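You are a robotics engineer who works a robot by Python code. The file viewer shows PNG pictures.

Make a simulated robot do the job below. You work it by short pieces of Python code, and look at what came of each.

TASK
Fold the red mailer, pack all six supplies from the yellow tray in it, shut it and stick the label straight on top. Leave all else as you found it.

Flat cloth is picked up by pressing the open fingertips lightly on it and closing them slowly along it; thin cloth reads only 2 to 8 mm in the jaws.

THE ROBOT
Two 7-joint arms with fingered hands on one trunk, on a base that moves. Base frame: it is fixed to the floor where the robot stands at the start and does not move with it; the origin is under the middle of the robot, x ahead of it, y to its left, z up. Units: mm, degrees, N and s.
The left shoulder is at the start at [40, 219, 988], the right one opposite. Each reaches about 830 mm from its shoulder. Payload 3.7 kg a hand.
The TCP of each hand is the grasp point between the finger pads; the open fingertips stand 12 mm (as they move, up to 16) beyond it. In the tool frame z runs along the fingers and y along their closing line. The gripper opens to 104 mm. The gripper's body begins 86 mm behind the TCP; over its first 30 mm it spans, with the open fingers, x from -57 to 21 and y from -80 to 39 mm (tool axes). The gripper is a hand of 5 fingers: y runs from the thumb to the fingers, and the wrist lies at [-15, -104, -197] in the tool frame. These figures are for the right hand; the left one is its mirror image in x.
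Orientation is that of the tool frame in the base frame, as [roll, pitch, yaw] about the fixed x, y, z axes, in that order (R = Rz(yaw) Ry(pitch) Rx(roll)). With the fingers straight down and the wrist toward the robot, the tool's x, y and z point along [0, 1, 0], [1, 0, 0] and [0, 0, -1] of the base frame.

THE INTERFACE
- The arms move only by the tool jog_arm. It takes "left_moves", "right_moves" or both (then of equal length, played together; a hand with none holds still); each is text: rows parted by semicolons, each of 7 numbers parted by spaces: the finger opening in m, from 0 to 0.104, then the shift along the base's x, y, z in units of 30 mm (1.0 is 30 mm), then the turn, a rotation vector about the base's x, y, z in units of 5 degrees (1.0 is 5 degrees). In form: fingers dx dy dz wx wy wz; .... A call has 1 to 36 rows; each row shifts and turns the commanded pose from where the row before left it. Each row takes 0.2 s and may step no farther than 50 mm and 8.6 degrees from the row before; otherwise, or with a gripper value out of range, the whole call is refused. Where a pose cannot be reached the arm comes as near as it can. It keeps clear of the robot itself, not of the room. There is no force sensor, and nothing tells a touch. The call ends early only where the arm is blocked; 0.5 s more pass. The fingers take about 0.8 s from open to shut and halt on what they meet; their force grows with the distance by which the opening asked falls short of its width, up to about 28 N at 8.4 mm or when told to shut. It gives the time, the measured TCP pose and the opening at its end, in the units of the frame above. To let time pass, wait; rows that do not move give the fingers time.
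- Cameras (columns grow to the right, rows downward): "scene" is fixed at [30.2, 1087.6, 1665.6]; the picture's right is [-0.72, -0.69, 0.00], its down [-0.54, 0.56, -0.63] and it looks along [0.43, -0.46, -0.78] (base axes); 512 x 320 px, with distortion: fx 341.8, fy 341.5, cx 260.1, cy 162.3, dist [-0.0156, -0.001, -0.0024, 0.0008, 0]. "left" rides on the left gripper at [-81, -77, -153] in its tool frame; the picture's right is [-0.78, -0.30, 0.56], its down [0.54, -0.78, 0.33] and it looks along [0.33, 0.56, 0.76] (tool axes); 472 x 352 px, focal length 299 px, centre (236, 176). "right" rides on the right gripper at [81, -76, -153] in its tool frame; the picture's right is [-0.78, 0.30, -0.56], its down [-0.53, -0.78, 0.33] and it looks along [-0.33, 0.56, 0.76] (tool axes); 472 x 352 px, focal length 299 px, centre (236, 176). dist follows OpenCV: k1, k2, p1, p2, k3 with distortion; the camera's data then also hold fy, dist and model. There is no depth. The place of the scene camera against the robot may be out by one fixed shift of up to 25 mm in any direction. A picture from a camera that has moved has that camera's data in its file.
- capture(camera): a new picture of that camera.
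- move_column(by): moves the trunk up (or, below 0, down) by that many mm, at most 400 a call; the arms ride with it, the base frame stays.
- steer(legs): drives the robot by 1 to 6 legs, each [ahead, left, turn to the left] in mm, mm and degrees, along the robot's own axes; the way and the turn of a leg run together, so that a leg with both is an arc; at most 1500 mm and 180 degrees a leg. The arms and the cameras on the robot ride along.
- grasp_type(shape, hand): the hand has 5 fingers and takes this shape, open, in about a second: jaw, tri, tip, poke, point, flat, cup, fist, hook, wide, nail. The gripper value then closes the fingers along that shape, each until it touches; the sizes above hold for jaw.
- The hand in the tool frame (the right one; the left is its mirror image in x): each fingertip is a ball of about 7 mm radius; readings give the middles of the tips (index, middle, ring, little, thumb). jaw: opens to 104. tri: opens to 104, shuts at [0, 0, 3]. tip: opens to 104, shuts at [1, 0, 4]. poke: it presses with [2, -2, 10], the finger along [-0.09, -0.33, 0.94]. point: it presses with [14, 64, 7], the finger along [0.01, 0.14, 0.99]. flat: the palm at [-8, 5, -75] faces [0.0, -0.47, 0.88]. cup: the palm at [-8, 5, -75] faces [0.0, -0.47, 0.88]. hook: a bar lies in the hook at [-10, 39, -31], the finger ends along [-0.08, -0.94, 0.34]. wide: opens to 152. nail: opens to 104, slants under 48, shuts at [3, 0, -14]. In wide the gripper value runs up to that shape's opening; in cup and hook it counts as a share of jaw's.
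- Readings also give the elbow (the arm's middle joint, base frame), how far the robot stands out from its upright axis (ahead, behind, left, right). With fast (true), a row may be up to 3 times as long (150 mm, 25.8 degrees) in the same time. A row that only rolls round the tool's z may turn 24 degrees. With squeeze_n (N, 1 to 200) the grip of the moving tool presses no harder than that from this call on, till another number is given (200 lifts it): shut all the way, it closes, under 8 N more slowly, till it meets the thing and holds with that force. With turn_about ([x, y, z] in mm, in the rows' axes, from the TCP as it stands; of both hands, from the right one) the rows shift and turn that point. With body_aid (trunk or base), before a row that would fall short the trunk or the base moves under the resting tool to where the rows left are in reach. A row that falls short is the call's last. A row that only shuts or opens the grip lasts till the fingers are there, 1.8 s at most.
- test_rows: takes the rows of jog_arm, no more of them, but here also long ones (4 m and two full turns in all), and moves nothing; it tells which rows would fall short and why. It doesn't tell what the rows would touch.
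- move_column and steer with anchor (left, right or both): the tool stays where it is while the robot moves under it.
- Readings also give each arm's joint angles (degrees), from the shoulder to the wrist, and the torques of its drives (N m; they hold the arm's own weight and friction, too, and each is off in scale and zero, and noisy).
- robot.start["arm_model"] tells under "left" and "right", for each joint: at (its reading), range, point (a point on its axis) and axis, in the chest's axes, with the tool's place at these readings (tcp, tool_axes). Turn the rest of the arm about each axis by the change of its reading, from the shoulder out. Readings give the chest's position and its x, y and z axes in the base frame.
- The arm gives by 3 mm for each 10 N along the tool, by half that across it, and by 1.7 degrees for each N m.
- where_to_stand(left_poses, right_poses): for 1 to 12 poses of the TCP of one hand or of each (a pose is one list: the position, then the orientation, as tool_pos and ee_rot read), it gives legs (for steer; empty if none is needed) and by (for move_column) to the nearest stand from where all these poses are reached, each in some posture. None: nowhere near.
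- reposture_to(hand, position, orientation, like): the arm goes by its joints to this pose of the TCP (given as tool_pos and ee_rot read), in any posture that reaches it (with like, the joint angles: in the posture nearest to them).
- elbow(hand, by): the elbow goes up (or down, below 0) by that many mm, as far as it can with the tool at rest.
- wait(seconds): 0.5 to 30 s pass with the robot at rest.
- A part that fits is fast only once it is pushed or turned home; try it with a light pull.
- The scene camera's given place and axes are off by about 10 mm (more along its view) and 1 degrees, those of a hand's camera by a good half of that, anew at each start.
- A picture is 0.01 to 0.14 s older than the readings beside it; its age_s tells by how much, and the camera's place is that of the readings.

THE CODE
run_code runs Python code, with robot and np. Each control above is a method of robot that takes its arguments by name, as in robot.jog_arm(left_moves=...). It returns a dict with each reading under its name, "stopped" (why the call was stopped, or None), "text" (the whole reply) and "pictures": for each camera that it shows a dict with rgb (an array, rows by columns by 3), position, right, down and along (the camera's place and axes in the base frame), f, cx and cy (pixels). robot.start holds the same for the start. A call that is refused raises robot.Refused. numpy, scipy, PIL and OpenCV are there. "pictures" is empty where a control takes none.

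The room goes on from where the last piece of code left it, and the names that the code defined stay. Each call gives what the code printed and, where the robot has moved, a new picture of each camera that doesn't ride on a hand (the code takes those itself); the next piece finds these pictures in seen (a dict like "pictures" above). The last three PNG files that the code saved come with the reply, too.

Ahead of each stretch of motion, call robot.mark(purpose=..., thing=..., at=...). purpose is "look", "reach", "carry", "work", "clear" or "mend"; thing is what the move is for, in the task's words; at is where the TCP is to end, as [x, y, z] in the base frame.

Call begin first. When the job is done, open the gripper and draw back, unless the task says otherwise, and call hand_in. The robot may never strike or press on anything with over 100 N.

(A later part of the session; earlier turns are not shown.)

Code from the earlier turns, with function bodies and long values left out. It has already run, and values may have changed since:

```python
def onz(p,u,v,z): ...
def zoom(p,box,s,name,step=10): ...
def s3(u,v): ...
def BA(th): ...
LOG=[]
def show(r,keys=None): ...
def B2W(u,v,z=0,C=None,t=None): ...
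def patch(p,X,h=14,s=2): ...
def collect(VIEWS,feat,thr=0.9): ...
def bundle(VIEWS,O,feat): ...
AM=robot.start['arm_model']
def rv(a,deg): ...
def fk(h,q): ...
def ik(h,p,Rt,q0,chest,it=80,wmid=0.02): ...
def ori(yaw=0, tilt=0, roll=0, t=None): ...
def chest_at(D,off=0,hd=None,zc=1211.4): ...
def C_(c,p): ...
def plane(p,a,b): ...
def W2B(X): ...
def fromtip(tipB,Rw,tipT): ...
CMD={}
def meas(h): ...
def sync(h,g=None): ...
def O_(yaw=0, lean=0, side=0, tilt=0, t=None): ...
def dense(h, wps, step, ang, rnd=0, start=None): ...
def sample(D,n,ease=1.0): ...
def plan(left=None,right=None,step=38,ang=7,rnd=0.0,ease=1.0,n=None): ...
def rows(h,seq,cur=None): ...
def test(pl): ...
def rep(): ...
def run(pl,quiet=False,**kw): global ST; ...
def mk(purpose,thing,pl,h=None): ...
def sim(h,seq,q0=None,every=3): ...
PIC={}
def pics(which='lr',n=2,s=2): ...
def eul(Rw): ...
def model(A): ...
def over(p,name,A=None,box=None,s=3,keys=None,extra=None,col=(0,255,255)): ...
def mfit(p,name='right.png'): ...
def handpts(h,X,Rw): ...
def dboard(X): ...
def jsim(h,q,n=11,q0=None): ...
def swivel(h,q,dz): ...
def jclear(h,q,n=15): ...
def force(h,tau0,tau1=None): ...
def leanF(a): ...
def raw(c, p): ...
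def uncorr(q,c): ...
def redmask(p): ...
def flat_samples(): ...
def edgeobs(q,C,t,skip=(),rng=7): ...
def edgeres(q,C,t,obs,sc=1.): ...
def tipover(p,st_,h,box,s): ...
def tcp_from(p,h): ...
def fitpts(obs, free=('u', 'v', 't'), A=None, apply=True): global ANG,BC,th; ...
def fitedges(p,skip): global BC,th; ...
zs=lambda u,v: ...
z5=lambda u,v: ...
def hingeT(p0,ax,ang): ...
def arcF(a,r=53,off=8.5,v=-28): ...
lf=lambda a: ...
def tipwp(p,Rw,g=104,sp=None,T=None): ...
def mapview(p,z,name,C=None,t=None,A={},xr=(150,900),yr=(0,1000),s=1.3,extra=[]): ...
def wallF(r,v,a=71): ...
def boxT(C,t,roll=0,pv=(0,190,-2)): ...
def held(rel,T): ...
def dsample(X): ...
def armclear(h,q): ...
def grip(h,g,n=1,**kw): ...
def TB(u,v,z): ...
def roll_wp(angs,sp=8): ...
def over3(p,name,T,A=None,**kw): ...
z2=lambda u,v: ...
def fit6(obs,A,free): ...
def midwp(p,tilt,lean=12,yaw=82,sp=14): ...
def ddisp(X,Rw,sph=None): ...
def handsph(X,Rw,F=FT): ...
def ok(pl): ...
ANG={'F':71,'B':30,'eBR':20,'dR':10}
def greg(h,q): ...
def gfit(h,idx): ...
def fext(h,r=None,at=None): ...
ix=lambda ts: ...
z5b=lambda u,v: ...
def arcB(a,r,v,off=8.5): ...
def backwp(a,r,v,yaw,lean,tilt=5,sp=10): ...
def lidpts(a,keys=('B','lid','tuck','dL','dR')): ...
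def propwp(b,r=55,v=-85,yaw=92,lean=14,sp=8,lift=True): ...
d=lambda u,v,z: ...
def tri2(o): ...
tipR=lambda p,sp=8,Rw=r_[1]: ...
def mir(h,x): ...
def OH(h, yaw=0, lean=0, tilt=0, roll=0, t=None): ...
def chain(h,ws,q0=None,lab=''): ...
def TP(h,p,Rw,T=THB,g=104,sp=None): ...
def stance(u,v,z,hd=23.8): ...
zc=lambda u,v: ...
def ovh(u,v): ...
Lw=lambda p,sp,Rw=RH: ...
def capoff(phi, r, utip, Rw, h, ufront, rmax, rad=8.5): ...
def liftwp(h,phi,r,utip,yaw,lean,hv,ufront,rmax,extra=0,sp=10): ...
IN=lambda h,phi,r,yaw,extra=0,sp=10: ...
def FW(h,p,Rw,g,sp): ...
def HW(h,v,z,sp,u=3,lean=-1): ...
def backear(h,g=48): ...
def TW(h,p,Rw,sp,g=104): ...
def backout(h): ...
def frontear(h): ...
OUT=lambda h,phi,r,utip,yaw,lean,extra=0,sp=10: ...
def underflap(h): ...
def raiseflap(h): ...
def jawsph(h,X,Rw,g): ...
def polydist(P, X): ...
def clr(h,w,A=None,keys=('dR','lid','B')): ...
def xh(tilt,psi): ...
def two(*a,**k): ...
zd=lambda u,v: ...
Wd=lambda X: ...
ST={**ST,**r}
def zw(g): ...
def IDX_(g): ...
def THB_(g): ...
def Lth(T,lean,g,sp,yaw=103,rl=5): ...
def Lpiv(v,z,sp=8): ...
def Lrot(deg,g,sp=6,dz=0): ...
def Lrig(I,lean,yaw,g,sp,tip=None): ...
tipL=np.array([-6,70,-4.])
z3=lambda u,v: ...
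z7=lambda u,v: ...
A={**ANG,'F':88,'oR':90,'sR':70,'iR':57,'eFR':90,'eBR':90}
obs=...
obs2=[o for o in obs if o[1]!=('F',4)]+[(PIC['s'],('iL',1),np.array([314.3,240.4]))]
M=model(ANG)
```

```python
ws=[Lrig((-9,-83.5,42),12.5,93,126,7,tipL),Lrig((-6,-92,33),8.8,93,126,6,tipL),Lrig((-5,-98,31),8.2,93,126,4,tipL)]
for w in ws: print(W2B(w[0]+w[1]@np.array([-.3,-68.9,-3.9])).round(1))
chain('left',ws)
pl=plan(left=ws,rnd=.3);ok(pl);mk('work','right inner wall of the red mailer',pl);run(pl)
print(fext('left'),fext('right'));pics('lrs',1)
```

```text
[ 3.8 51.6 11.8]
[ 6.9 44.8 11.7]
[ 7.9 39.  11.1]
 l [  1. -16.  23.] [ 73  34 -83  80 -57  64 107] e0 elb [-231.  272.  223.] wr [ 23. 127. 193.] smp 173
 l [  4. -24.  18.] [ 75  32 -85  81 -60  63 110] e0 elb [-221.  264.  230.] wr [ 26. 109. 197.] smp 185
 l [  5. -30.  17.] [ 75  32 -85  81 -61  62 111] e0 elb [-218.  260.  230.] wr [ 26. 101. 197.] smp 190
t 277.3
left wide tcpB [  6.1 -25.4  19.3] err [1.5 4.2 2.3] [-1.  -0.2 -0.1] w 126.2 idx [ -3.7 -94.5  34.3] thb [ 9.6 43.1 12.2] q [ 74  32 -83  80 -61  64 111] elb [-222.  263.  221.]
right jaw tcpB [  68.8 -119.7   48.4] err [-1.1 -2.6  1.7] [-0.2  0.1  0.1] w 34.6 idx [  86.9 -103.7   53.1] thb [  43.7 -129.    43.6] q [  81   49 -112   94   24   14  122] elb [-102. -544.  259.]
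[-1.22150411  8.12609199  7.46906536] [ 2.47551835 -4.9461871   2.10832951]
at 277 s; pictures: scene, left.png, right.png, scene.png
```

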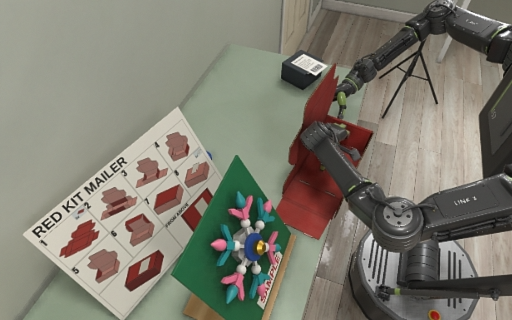

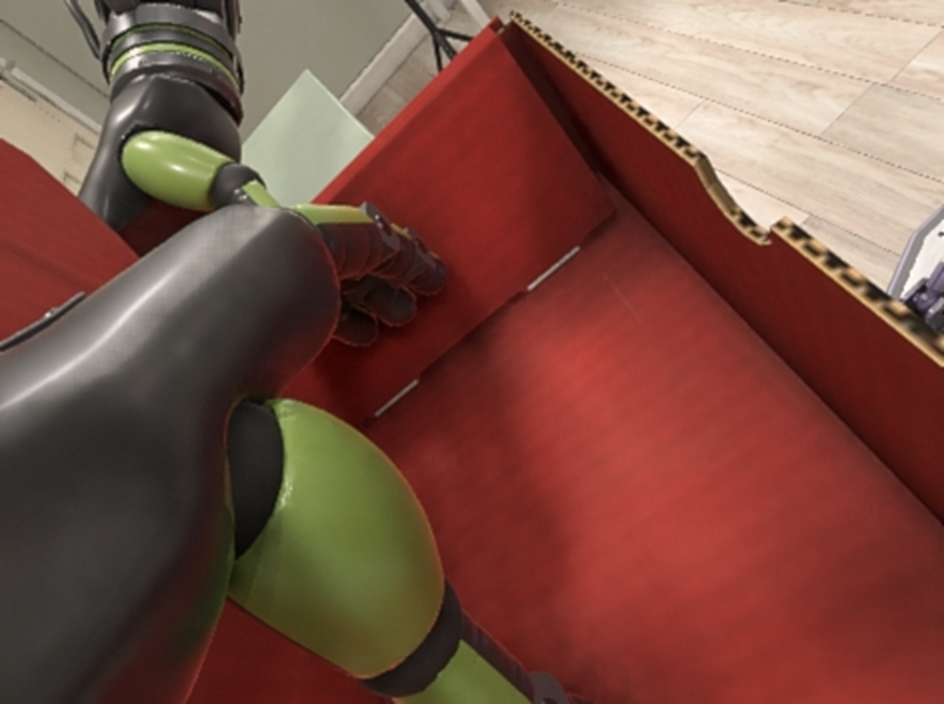

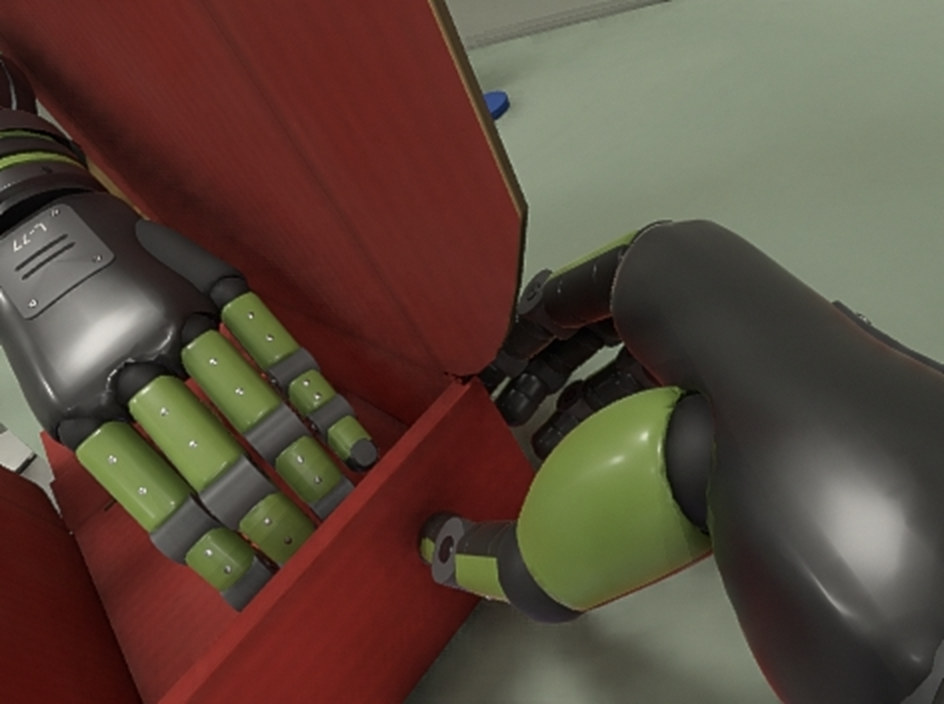

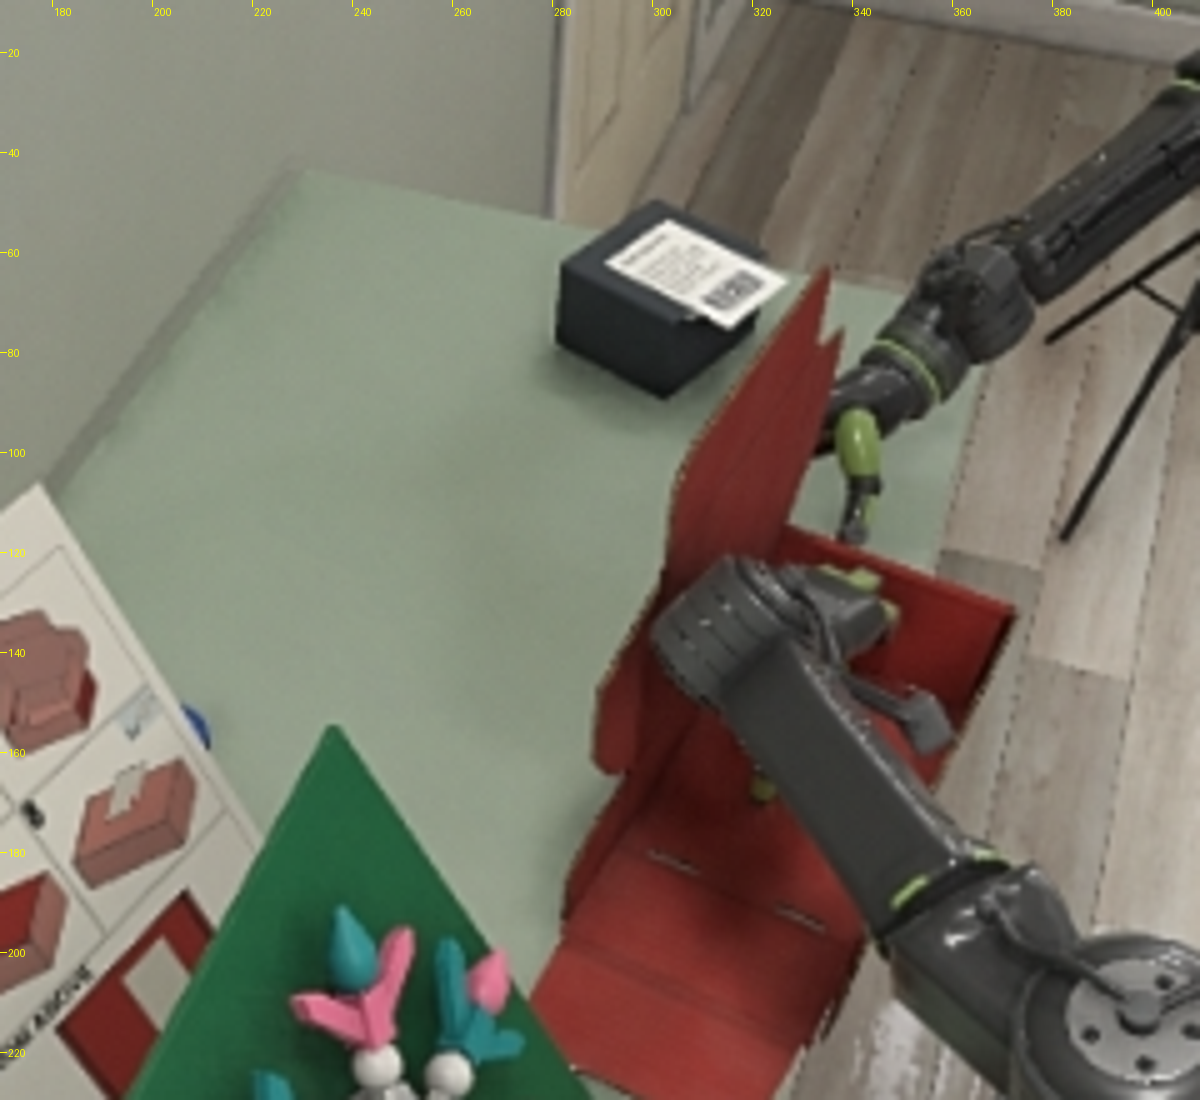

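```python
obs=[(PIC['l'],('iR',3),z2(579,250)),(PIC['l'],('iR',4),z2(530,292)),(PIC['l'],('iR',7),z2(418,383)),(PIC['l'],('iR',8),z2(377,417)),(PIC['l'],('oR',1),z2(500,17)),(PIC['r'],('oR',2),z2(473,378)),(PIC['r'],('dR',4),z2(522,206)),(PIC['s'],('oR',1),zs(1015,608)),(PIC['s'],(40.5,111.5,0),zs(675,863)),(PIC['s'],(-40.5,111.5,0),zs(801,919))]
fitpts(obs,free=('u','v','t','iR','lid','oR'),apply=True);rep()
print(model(ANG)['iR'].round(1)[[0,1,3,10,11]])
def tipsB(h): return np.array([W2B(np.array(ST[h+'_tool_pos'])+meas(h)[1]@np.array(f)).round(1) for f in ST[h+'_fingertips']])
print(tipsB('left'));over(PIC['l'],'a.png',box=(150,0,400,230),s=5)
```

```text
{'u': np.float64(-2.8), 'v': np.float64(-6.7), 't': np.float64(1.8), 'iR': np.float64(84.1), 'lid': np.float64(-2.4), 'oR': np.float64(90.0)} res [ 0.9 -1.4 -1.9 -0.1 -1.1 -0.6 -2.9  0.6  0.8  1.7 -0.8  0.2 -0.1 -0.1
  0.8  0.4  0.4 -1.2  0.2 -1.2]
pose [325.9 435.  853.6] 13.48
left wide tcpB [  8.3 -19.   19.3] err [1.6 4.2 2.3] [-1.  -0.2 -0.1] w 126.2 idx [ -3.7 -87.8  34.3] thb [13.9 49.4 12.2] q [ 74  32 -83  80 -61  64 111] elb [-211.  277.  221.]
right jaw tcpB [  68.  -115.2   48.4] err [-1.2 -2.6  1.7] [-0.2  0.1  0.1] w 34.6 idx [ 86.6 -99.7  53.1] thb [  42.7 -123.7   43.6] q [  81   49 -112   94   24   14  122] elb [-115. -534.  259.]
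[[ -73.5 -112.7   71.9]
 [ -71.   -82.4    9.3]
 [ -53.   -81.1    6.6]
 [  71.   -82.4    9.3]
 [  73.5 -112.7   71.9]]
[[ -3.7 -87.8  34.3]
 [ 13.2 -87.2  33. ]
 [ 28.7 -87.1  35.6]
 [ 45.9 -83.7  56.7]
 [ 13.9  49.4  12.2]]
at 277 s; pictures: a.png
```

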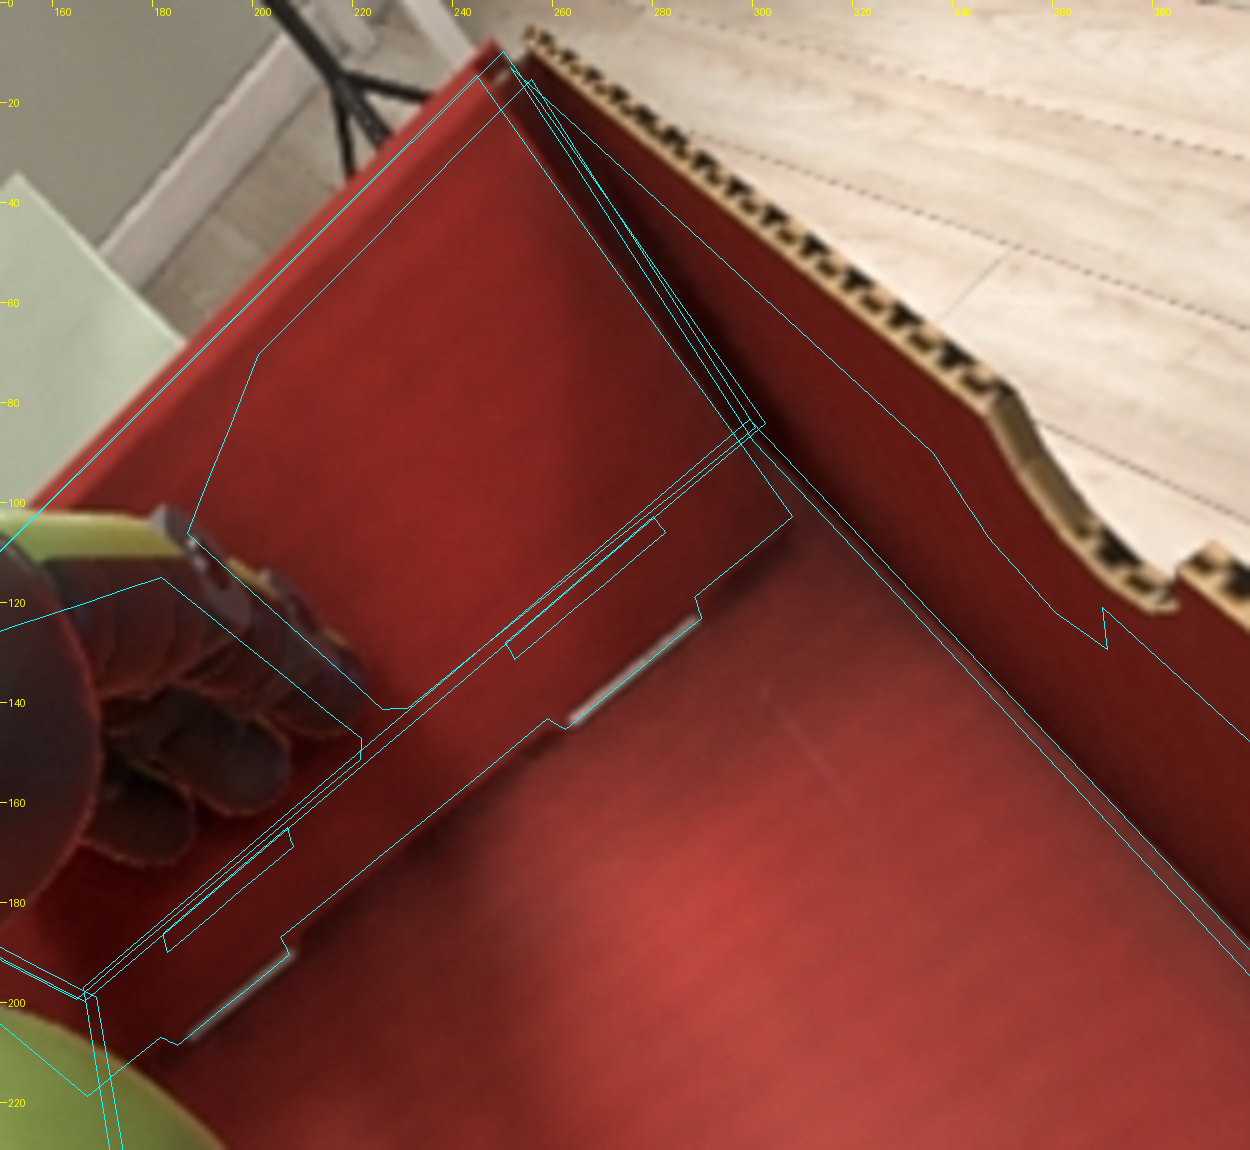

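```python
print(CMD['right'][2],CMD['left'][2])
cI=W2B(CMD['left'][0]+CMD['left'][1]@np.array(tipL));print(cI)
ws=[Lrig((0,-104,29.5),7.3,91.5,126,3.5,tipL)]
for w in ws: print(W2B(w[0]+w[1]@np.array([-.3,-68.9,-3.9])).round(1))
chain('left',ws)
c=CMD['right'];wr=[(c[0]+d(-2,5,0),c[1],c[2],2)]
pl=plan(left=ws,right=wr);ok(pl);mk('work','right inner wall of the red mailer',pl,'left');run(pl)
print(fext('left'),fext('right'));pics('lrs',1)
```

```text
55.30647196382422 126.0
[ -5.03989915 -91.20808798  31.        ]
[ 9.3 33.6 11.8]
 l [  8. -35.  17.] [ 75  31 -86  83 -64  59 117] e0 elb [-205.  271.  231.] wr [ 26.  93. 199.] smp 199
t 278.8
left wide tcpB [  7.6 -28.3  18.5] err [-0.2  6.9  1.9] [-1.4 -0.3 -0.2] w 125.3 idx [ -0.3 -96.1  31.6] thb [ 9.4 40.3 12. ] q [ 74  32 -84  83 -63  60 116] elb [-209.  277.  225.]
right jaw tcpB [  71.2 -113.3   47.2] err [ 4.1 -5.7  0.5] [-0.9 -0.2  0.5] w 57.4 idx [100.1 -93.7  53.3] thb [  36.  -131.5   37.2] q [  82   48 -113   93   23   15  122] elb [-110. -529.  264.]
[-6.17662711 16.89994856 12.90742183] [  5.82064619 -13.5413574    0.3143383 ]
at 279 s; pictures: scene, left.png, right.png, scene.png
```

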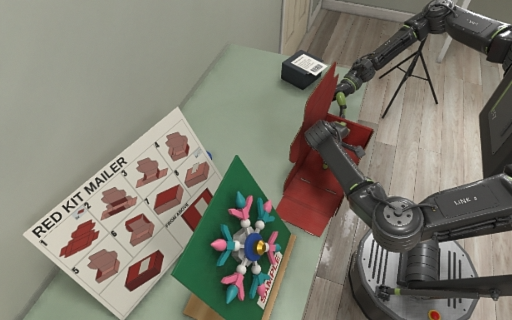

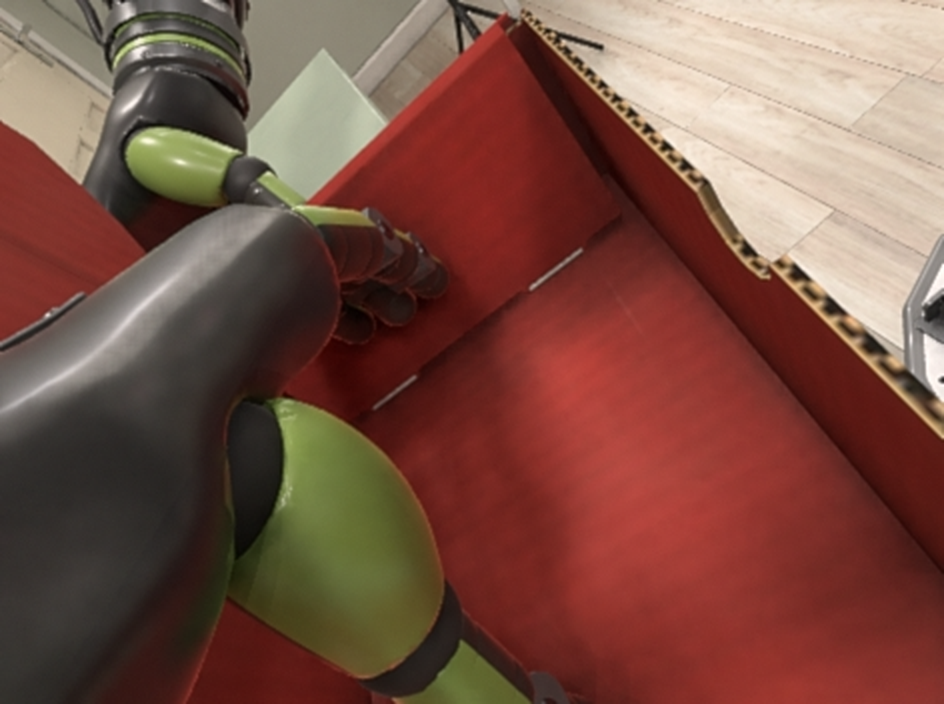

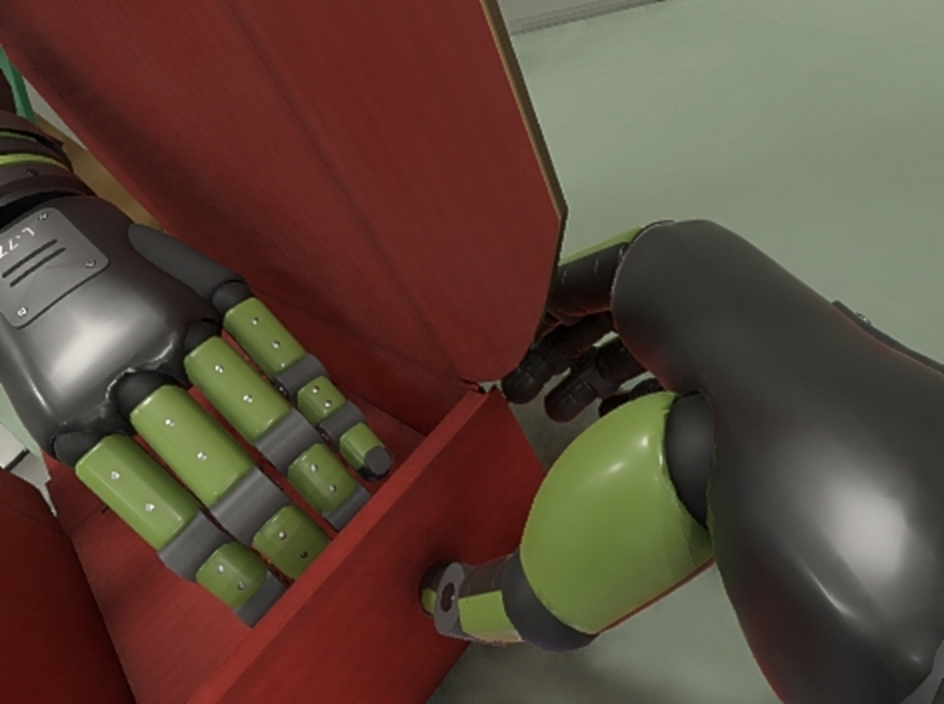

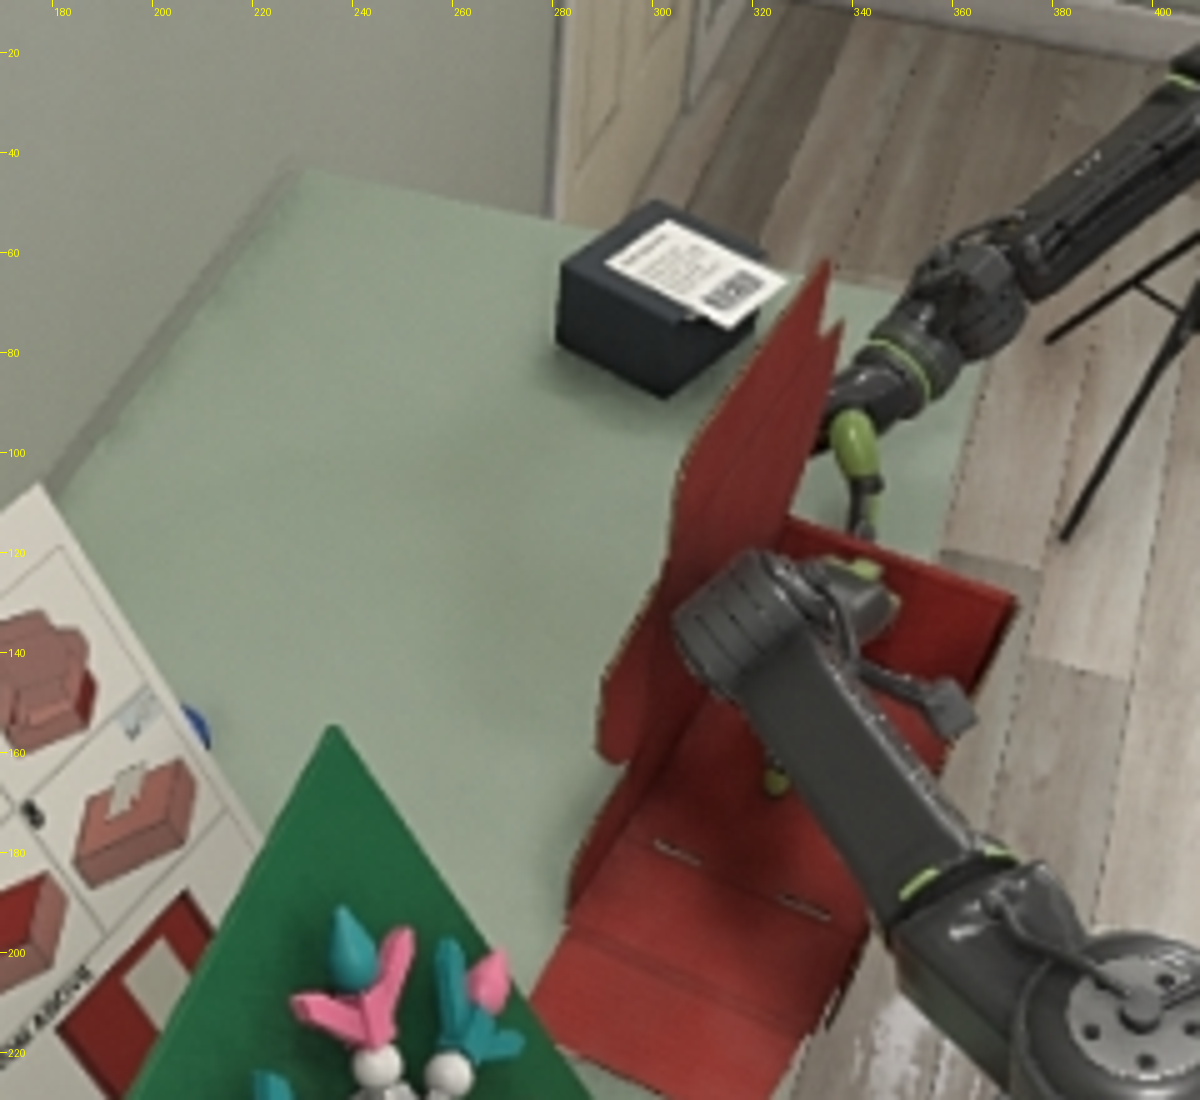

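```python
pics('lr',6)
zoom(PIC['l'],(170,80,330,220),8,'a.png',10);zoom(PIC['l'],(200,0,330,110),9,'b.png',10);zoom(PIC['r'],(170,160,290,280),8,'c.png',10)
print(W2B(PIC['l']['position']),W2B(PIC['r']['position']))
```

```text
[-65.03643326  64.38085824 153.82655908] [  24.21450683 -239.53187444  186.24059519]
at 279 s; pictures: a.png, b.png, c.png
```

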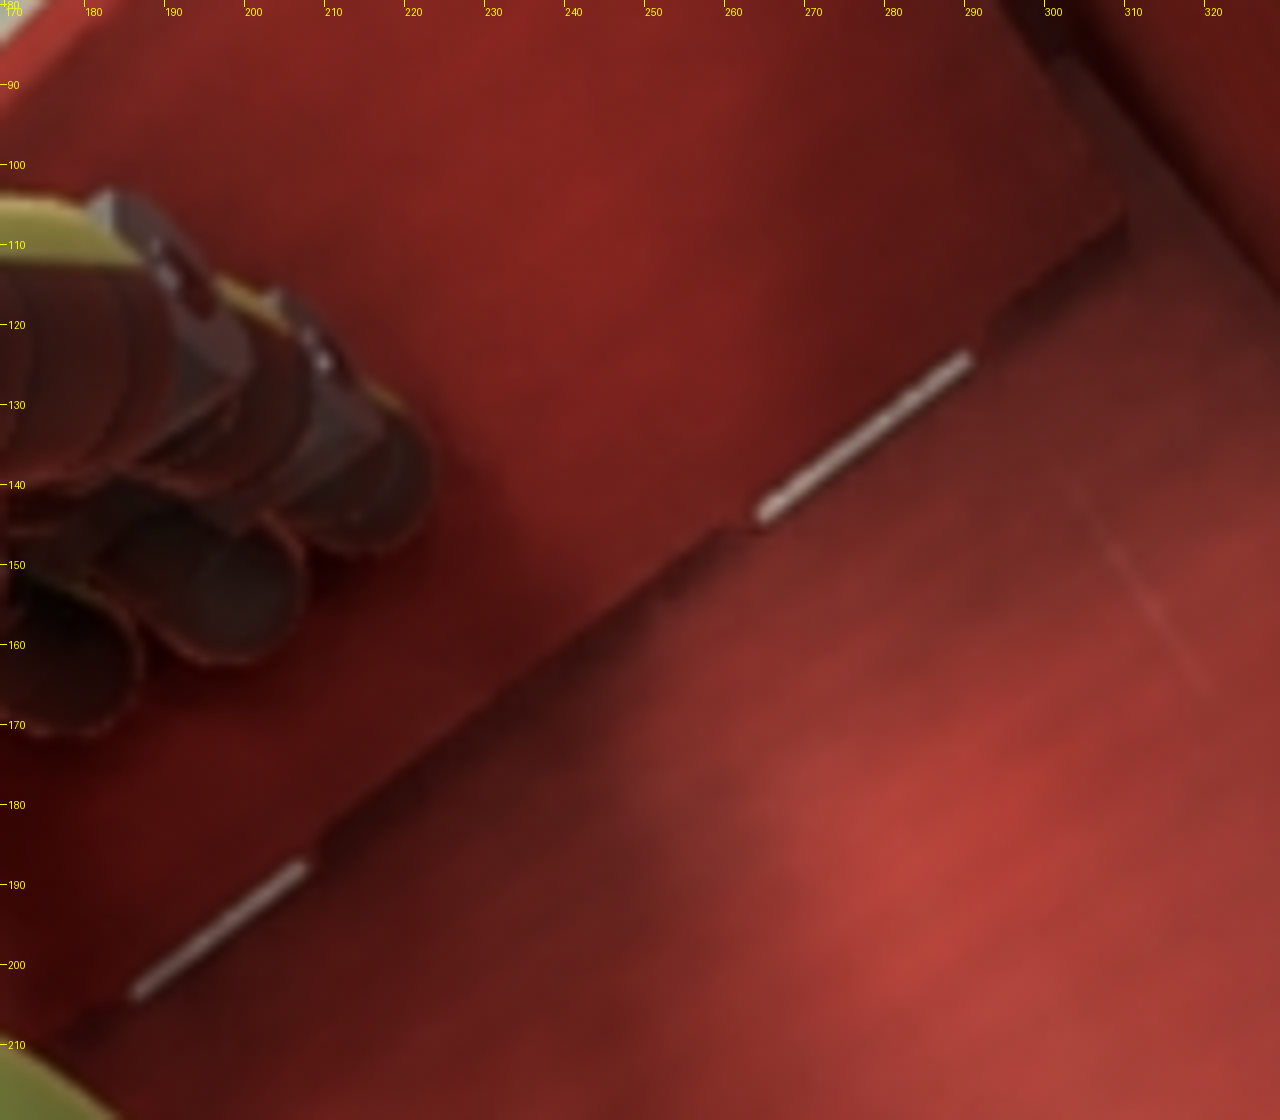

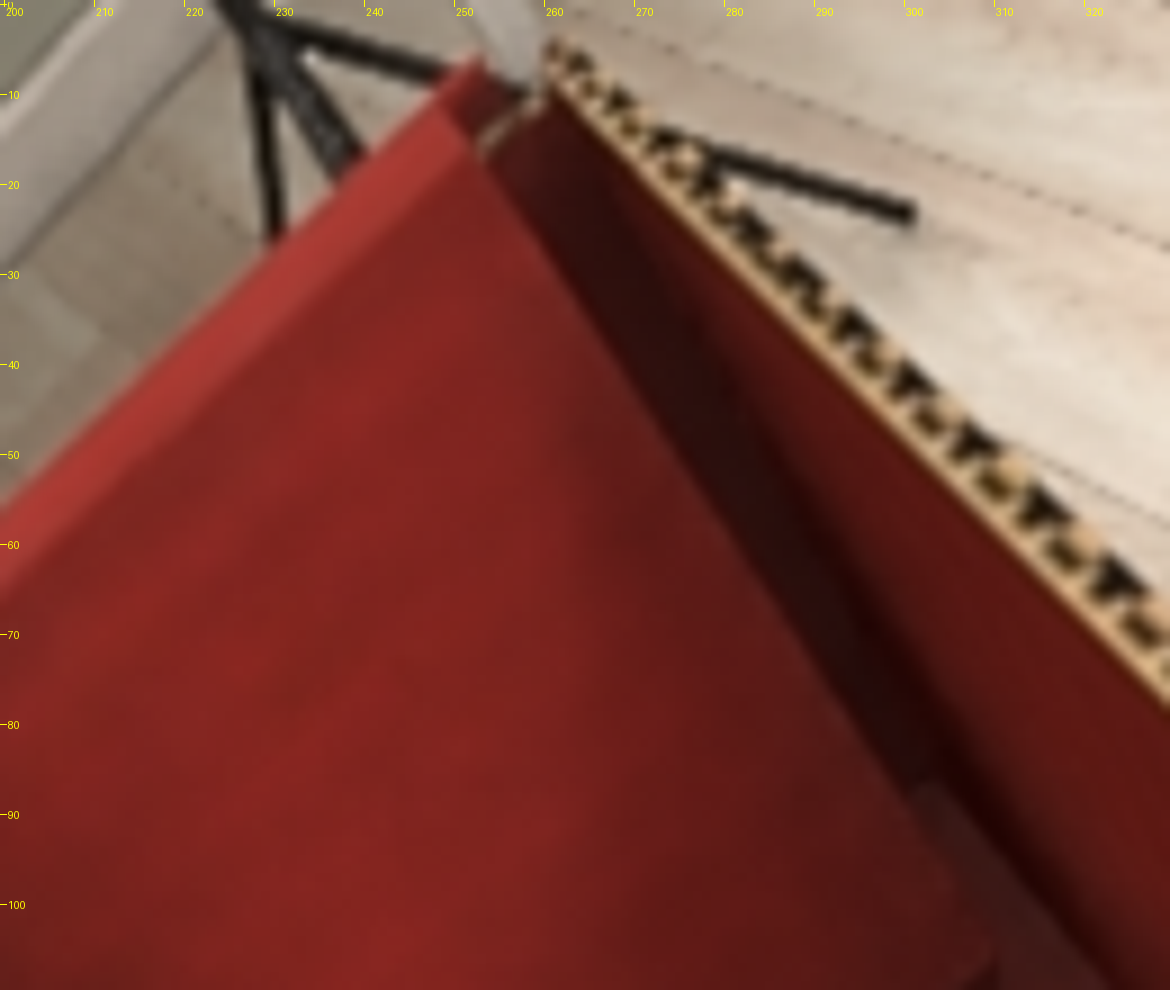

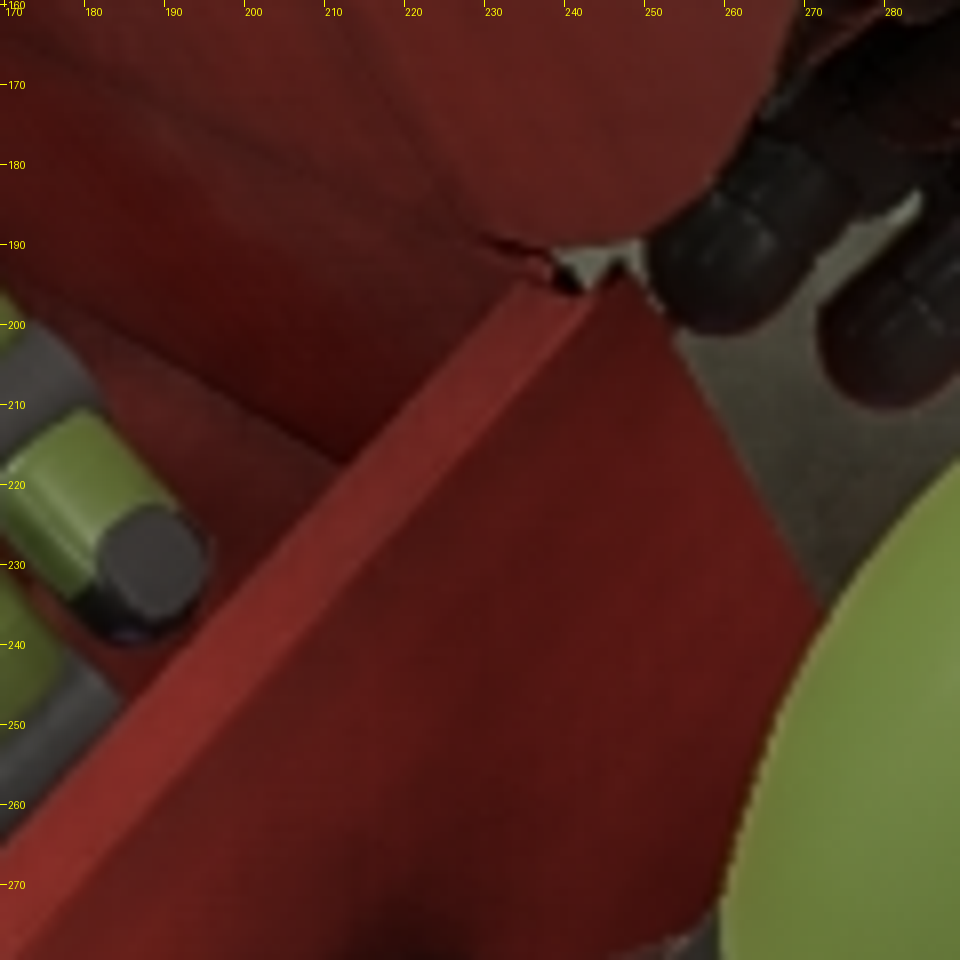

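```python
A={**ANG,'sR':104,'iR':54,'F':84}
obs=[(PIC['l'],('oR',1),np.array([253.5,7.])),(PIC['r'],('oR',2),np.array([246.,194.])),(PIC['r'],('dR',4),z2(562,205)),(PIC['s'],('oR',1),zs(1016,599)),(PIC['s'],(40.5,111.5,0),zs(677,853)),(PIC['s'],(-40.5,111.5,0),zs(805,906)),(PIC['l'],(-76.5,-112,0),np.array([303.,87.]))]
fitpts(obs,free=('u','v','t','lid','oR'),A=A,apply=True);rep()
for uv in((290.5,124.5),(264.5,144.5),(207.5,188),(186.5,204)): print(W2B(onz(PIC['l'],*uv,853.6+1)).round(1))
print(tipsB('left'));print(model(ANG)['iR'].round(1)[[0,1,3]])
print(W2B(CMD['left'][0]+CMD['left'][1]@np.array(tipL)),W2B(CMD['right'][0]))
ws=[Lrig((0,-88,27),6,90.5,126,6,tipL),Lrig((0,-85,19.5),3.3,90.5,126,5,tipL),Lrig((0,-112,24),4.6,90.5,126,5,tipL)]
chain('left',ws);print(AM['left']['range'])
```

```text
{'u': np.float64(1.7), 'v': np.float64(-8.3), 't': np.float64(0.7), 'lid': np.float64(-1.9), 'oR': np.float64(88.6)} res [ 0.1  0.   0.4 -2.1  0.   0.   0.8 -0.4  0.9 -1.1  0.5 -0.8  3.2  0.1]
pose [329.5 427.3 853.6] 14.14
left wide tcpB [  5.7 -20.   18.5] err [-0.1  6.9  1.9] [-1.4 -0.2 -0.2] w 125.3 idx [ -3.  -87.8  31.6] thb [ 8.2 48.6 12. ] q [ 74  32 -84  83 -63  60 116] elb [-207.  288.  225.]
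right jaw tcpB [  68.3 -105.8   47.2] err [ 4.  -5.7  0.5] [-0.9 -0.2  0.5] w 57.4 idx [ 97.4 -86.4  53.3] thb [  32.9 -123.5   37.2] q [  82   48 -113   93   23   15  122] elb [-118. -520.  264.]
[-51.9 -88.7   1. ]
[-28.  -88.6   1. ]
[ 30.3 -88.8   1. ]
[ 54.2 -88.8   1. ]
[[ -3.  -87.8  31.6]
 [ 13.6 -88.   31.6]
 [ 30.3 -89.5  36. ]
 [ 46.1 -83.3  55.4]
 [  8.2  48.6  12. ]]
[[ -73.5 -114.3   68.6]
 [ -71.   -86.7    4.8]
 [ -53.   -85.5    2.1]]
[ -2.79560246 -95.62864567  29.5       ] [  64.32275351 -100.0337396    46.79750433]
 l [  7. -19.  16.] [ 76  32 -87  84 -65  58 119] e0 elb [-206.  287.  234.] wr [ 23. 106. 201.] smp 198
 l [  7. -15.  11.] [ 77  32 -88  84 -67  59 121] e0 elb [-203.  285.  237.] wr [ 23. 100. 202.] smp 201
 l [  7. -43.  14.] [ 77  29 -89  84 -67  57 123] e0 elb [-194.  272.  238.] wr [ 23.  77. 203.] smp 212
[[-66.0, 170.0], [-23.0, 147.0], [-147.0, 147.0], [2.0, 144.0], [-164.0, 164.0], [-115.0, 115.0], [-172.0, 172.0]]
at 279 s; pictures: none, as the robot has not moved
```

```python
c=CMD['right'];R0c=c[0].copy()
pl1=plan(left=[Lrig((-2,-88,29),6.8,91,126,5,tipL),Lrig((0,-84,19.5),3.3,90.5,126,5,tipL)],right=[(R0c+d(0,-3.5,0),c[1],c[2],2)],rnd=.2)
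ok(pl1);mk('work','right inner wall of the red mailer',pl1,'left');run(pl1,squeeze_n=200);print(fext('left'),fext('right'))
pl=plan(left=[Lrig((0,-102,23.5),4.4,90.5,126,4,tipL)],right=[(R0c+d(0,3,0),c[1],c[2],2)]);mk('work','right inner wall of the red mailer',pl,'left');run(pl)
print(fext('left'),fext('right'));pics('lrs',1)
```

```text
t 280.3
left wide tcpB [  9.6 -12.2  13.7] err [3.  2.2 2.3] [-1.3 -0.3  0.5] w 127.2 idx [  3.4 -81.8  23.3] thb [ 9.7 58.5 13.3] q [ 76  32 -86  84 -67  59 120] elb [-210.  289.  235.]
right jaw tcpB [  65.1 -109.3   44.1] err [ 0.8 -5.7 -2.6] [-0.7 -0.3  0.8] w 57.0 idx [ 94.1 -89.8  50.4] thb [  29.9 -120.5   43. ] q [  81   49 -112   94   23   15  121] elb [-121. -527.  258.]
[-0.92284542 10.84144291 10.01171301] [ -0.70198434 -11.86839887  -5.86304537]
t 282.0
left wide tcpB [  9.3 -24.1  14.7] err [2.7 8.5 0.6] [-1.2 -0.2  0.7] w 125.7 idx [  4.4 -95.4  26. ] thb [ 9.2 45.9 13.1] q [ 75  31 -86  84 -67  58 121] elb [-205.  282.  229.]
right jaw tcpB [  64.1 -105.6   46.4] err [-0.2 -8.6 -0.3] [-0.6  0.1  1.1] w 56.1 idx [ 93.1 -86.1  52.5] thb [  27.5 -118.    42.6] q [  82   48 -113   93   23   16  122] elb [-119. -521.  262.]
[-0.67630691 20.92440241  7.72547744] [ -0.63468968 -17.65180116   0.34192181]
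at 282 s; pictures: scene, left.png, right.png, scene.png
```

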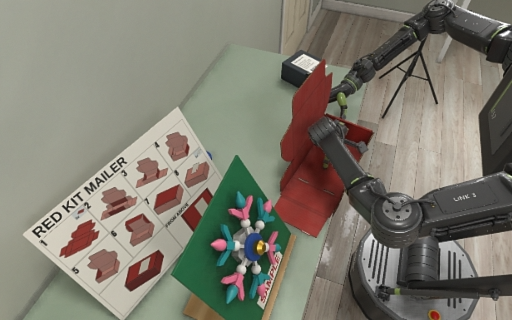

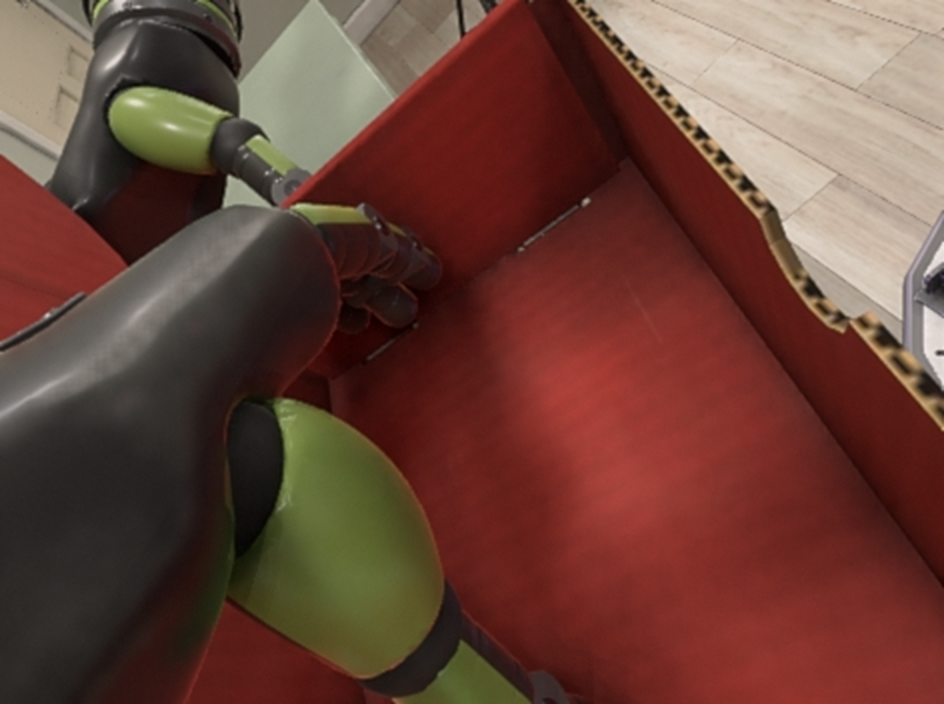

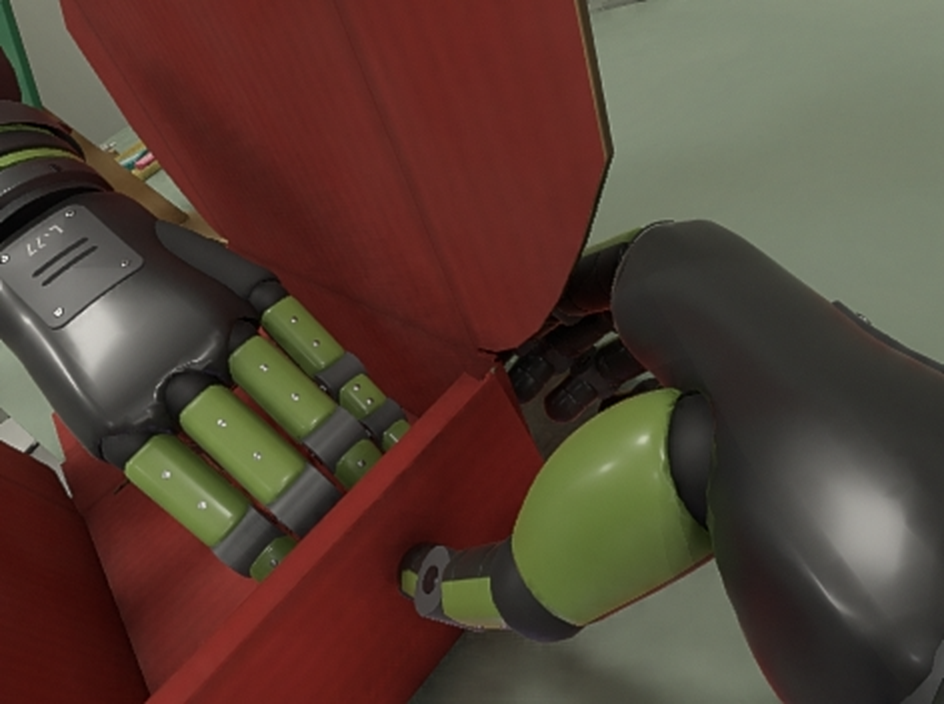

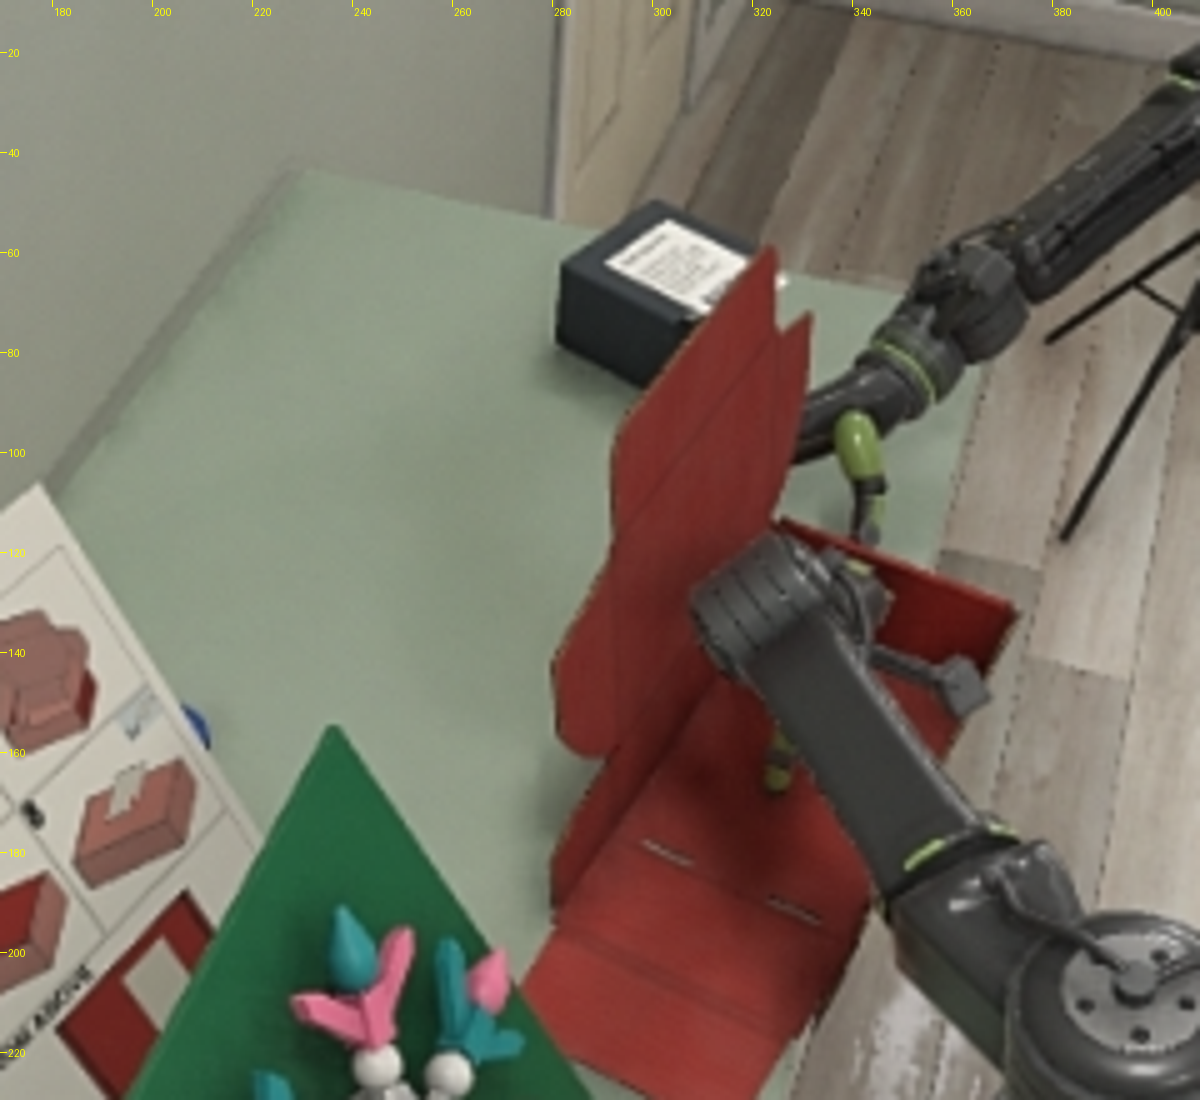

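```python
print(LOG[-1]['text'][:900]);print([k for k in LOG[-1]])
pics('lr',6)
zoom(PIC['l'],(160,70,330,200),8,'a.png',10);zoom(PIC['r'],(170,150,290,280),8,'c.png',10)
```

```text
clock: 282.0
left_tool_pos: [344.4, 406.2, 868.3]
left_ee_rot: [174.4, -0.2, 14.3]
left_grip_width: 125.7
left_shape: wide
left_fingertips: [[-5.1, 72.1, -4.3], [10.6, 68.4, -1.9], [27.0, 74.3, -7.6], [43.2, 66.4, -26.9], [0.1, -69.8, -5.2]]
left_joint angles: [75.2, 30.9, -86.1, 83.7, -66.9, 58.0, 121.3]
left_joint torques: [11.65, -12.58, 6.01, 6.49, 2.33, -1.96, 0.15]
left_elbow: [61.3, 650.7, 1082.6]
right_tool_pos: [417.5, 340.5, 900.0]
right_ee_rot: [171.9, -61.3, 135.1]
right_grip_width: 56.1
right_shape: jaw
right_fingertips: [[6.2, 34.7, 3.7], [-11.3, 35.0, 3.7], [-28.7, 35.2, 0.4], [-42.5, 37.9, -11.8], [0.6, -38.7, 3.6]]
right_joint angles: [82.4, 48.2, -113.3, 93.3, 23.1, 15.6, 122.0]
right_joint torques: [18.58, -5.39, 7.48, 6.96, 0.92, 1.09, 0.67]
right_elbow: [341.5, -107.1, 1115.4]
left joints allow a turn about the tool's z of: [330.0, -30.0]
right joints allow a turn ab
['stopped', 'text', 'clock', 'left_tool_pos', 'left_ee_rot', 'left_grip_width', 'left_shape', 'left_fingertips', 'left_joint angles', 'left_joint torques', 'left_elbow', 'right_tool_pos', 'right_ee_rot', 'right_grip_width', 'right_shape', 'right_fingertips', 'right_joint angles', 'right_joint torques', 'right_elbow', "left joints allow a turn about the tool's z of", "right joints allow a turn about the tool's z of", 'trunk travel left (down, up)', 'robot x, y, heading', 'stands out', 'chest position', 'chest axes', 'pictures']
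at 282 s; pictures: right.png, a.png, c.png
```

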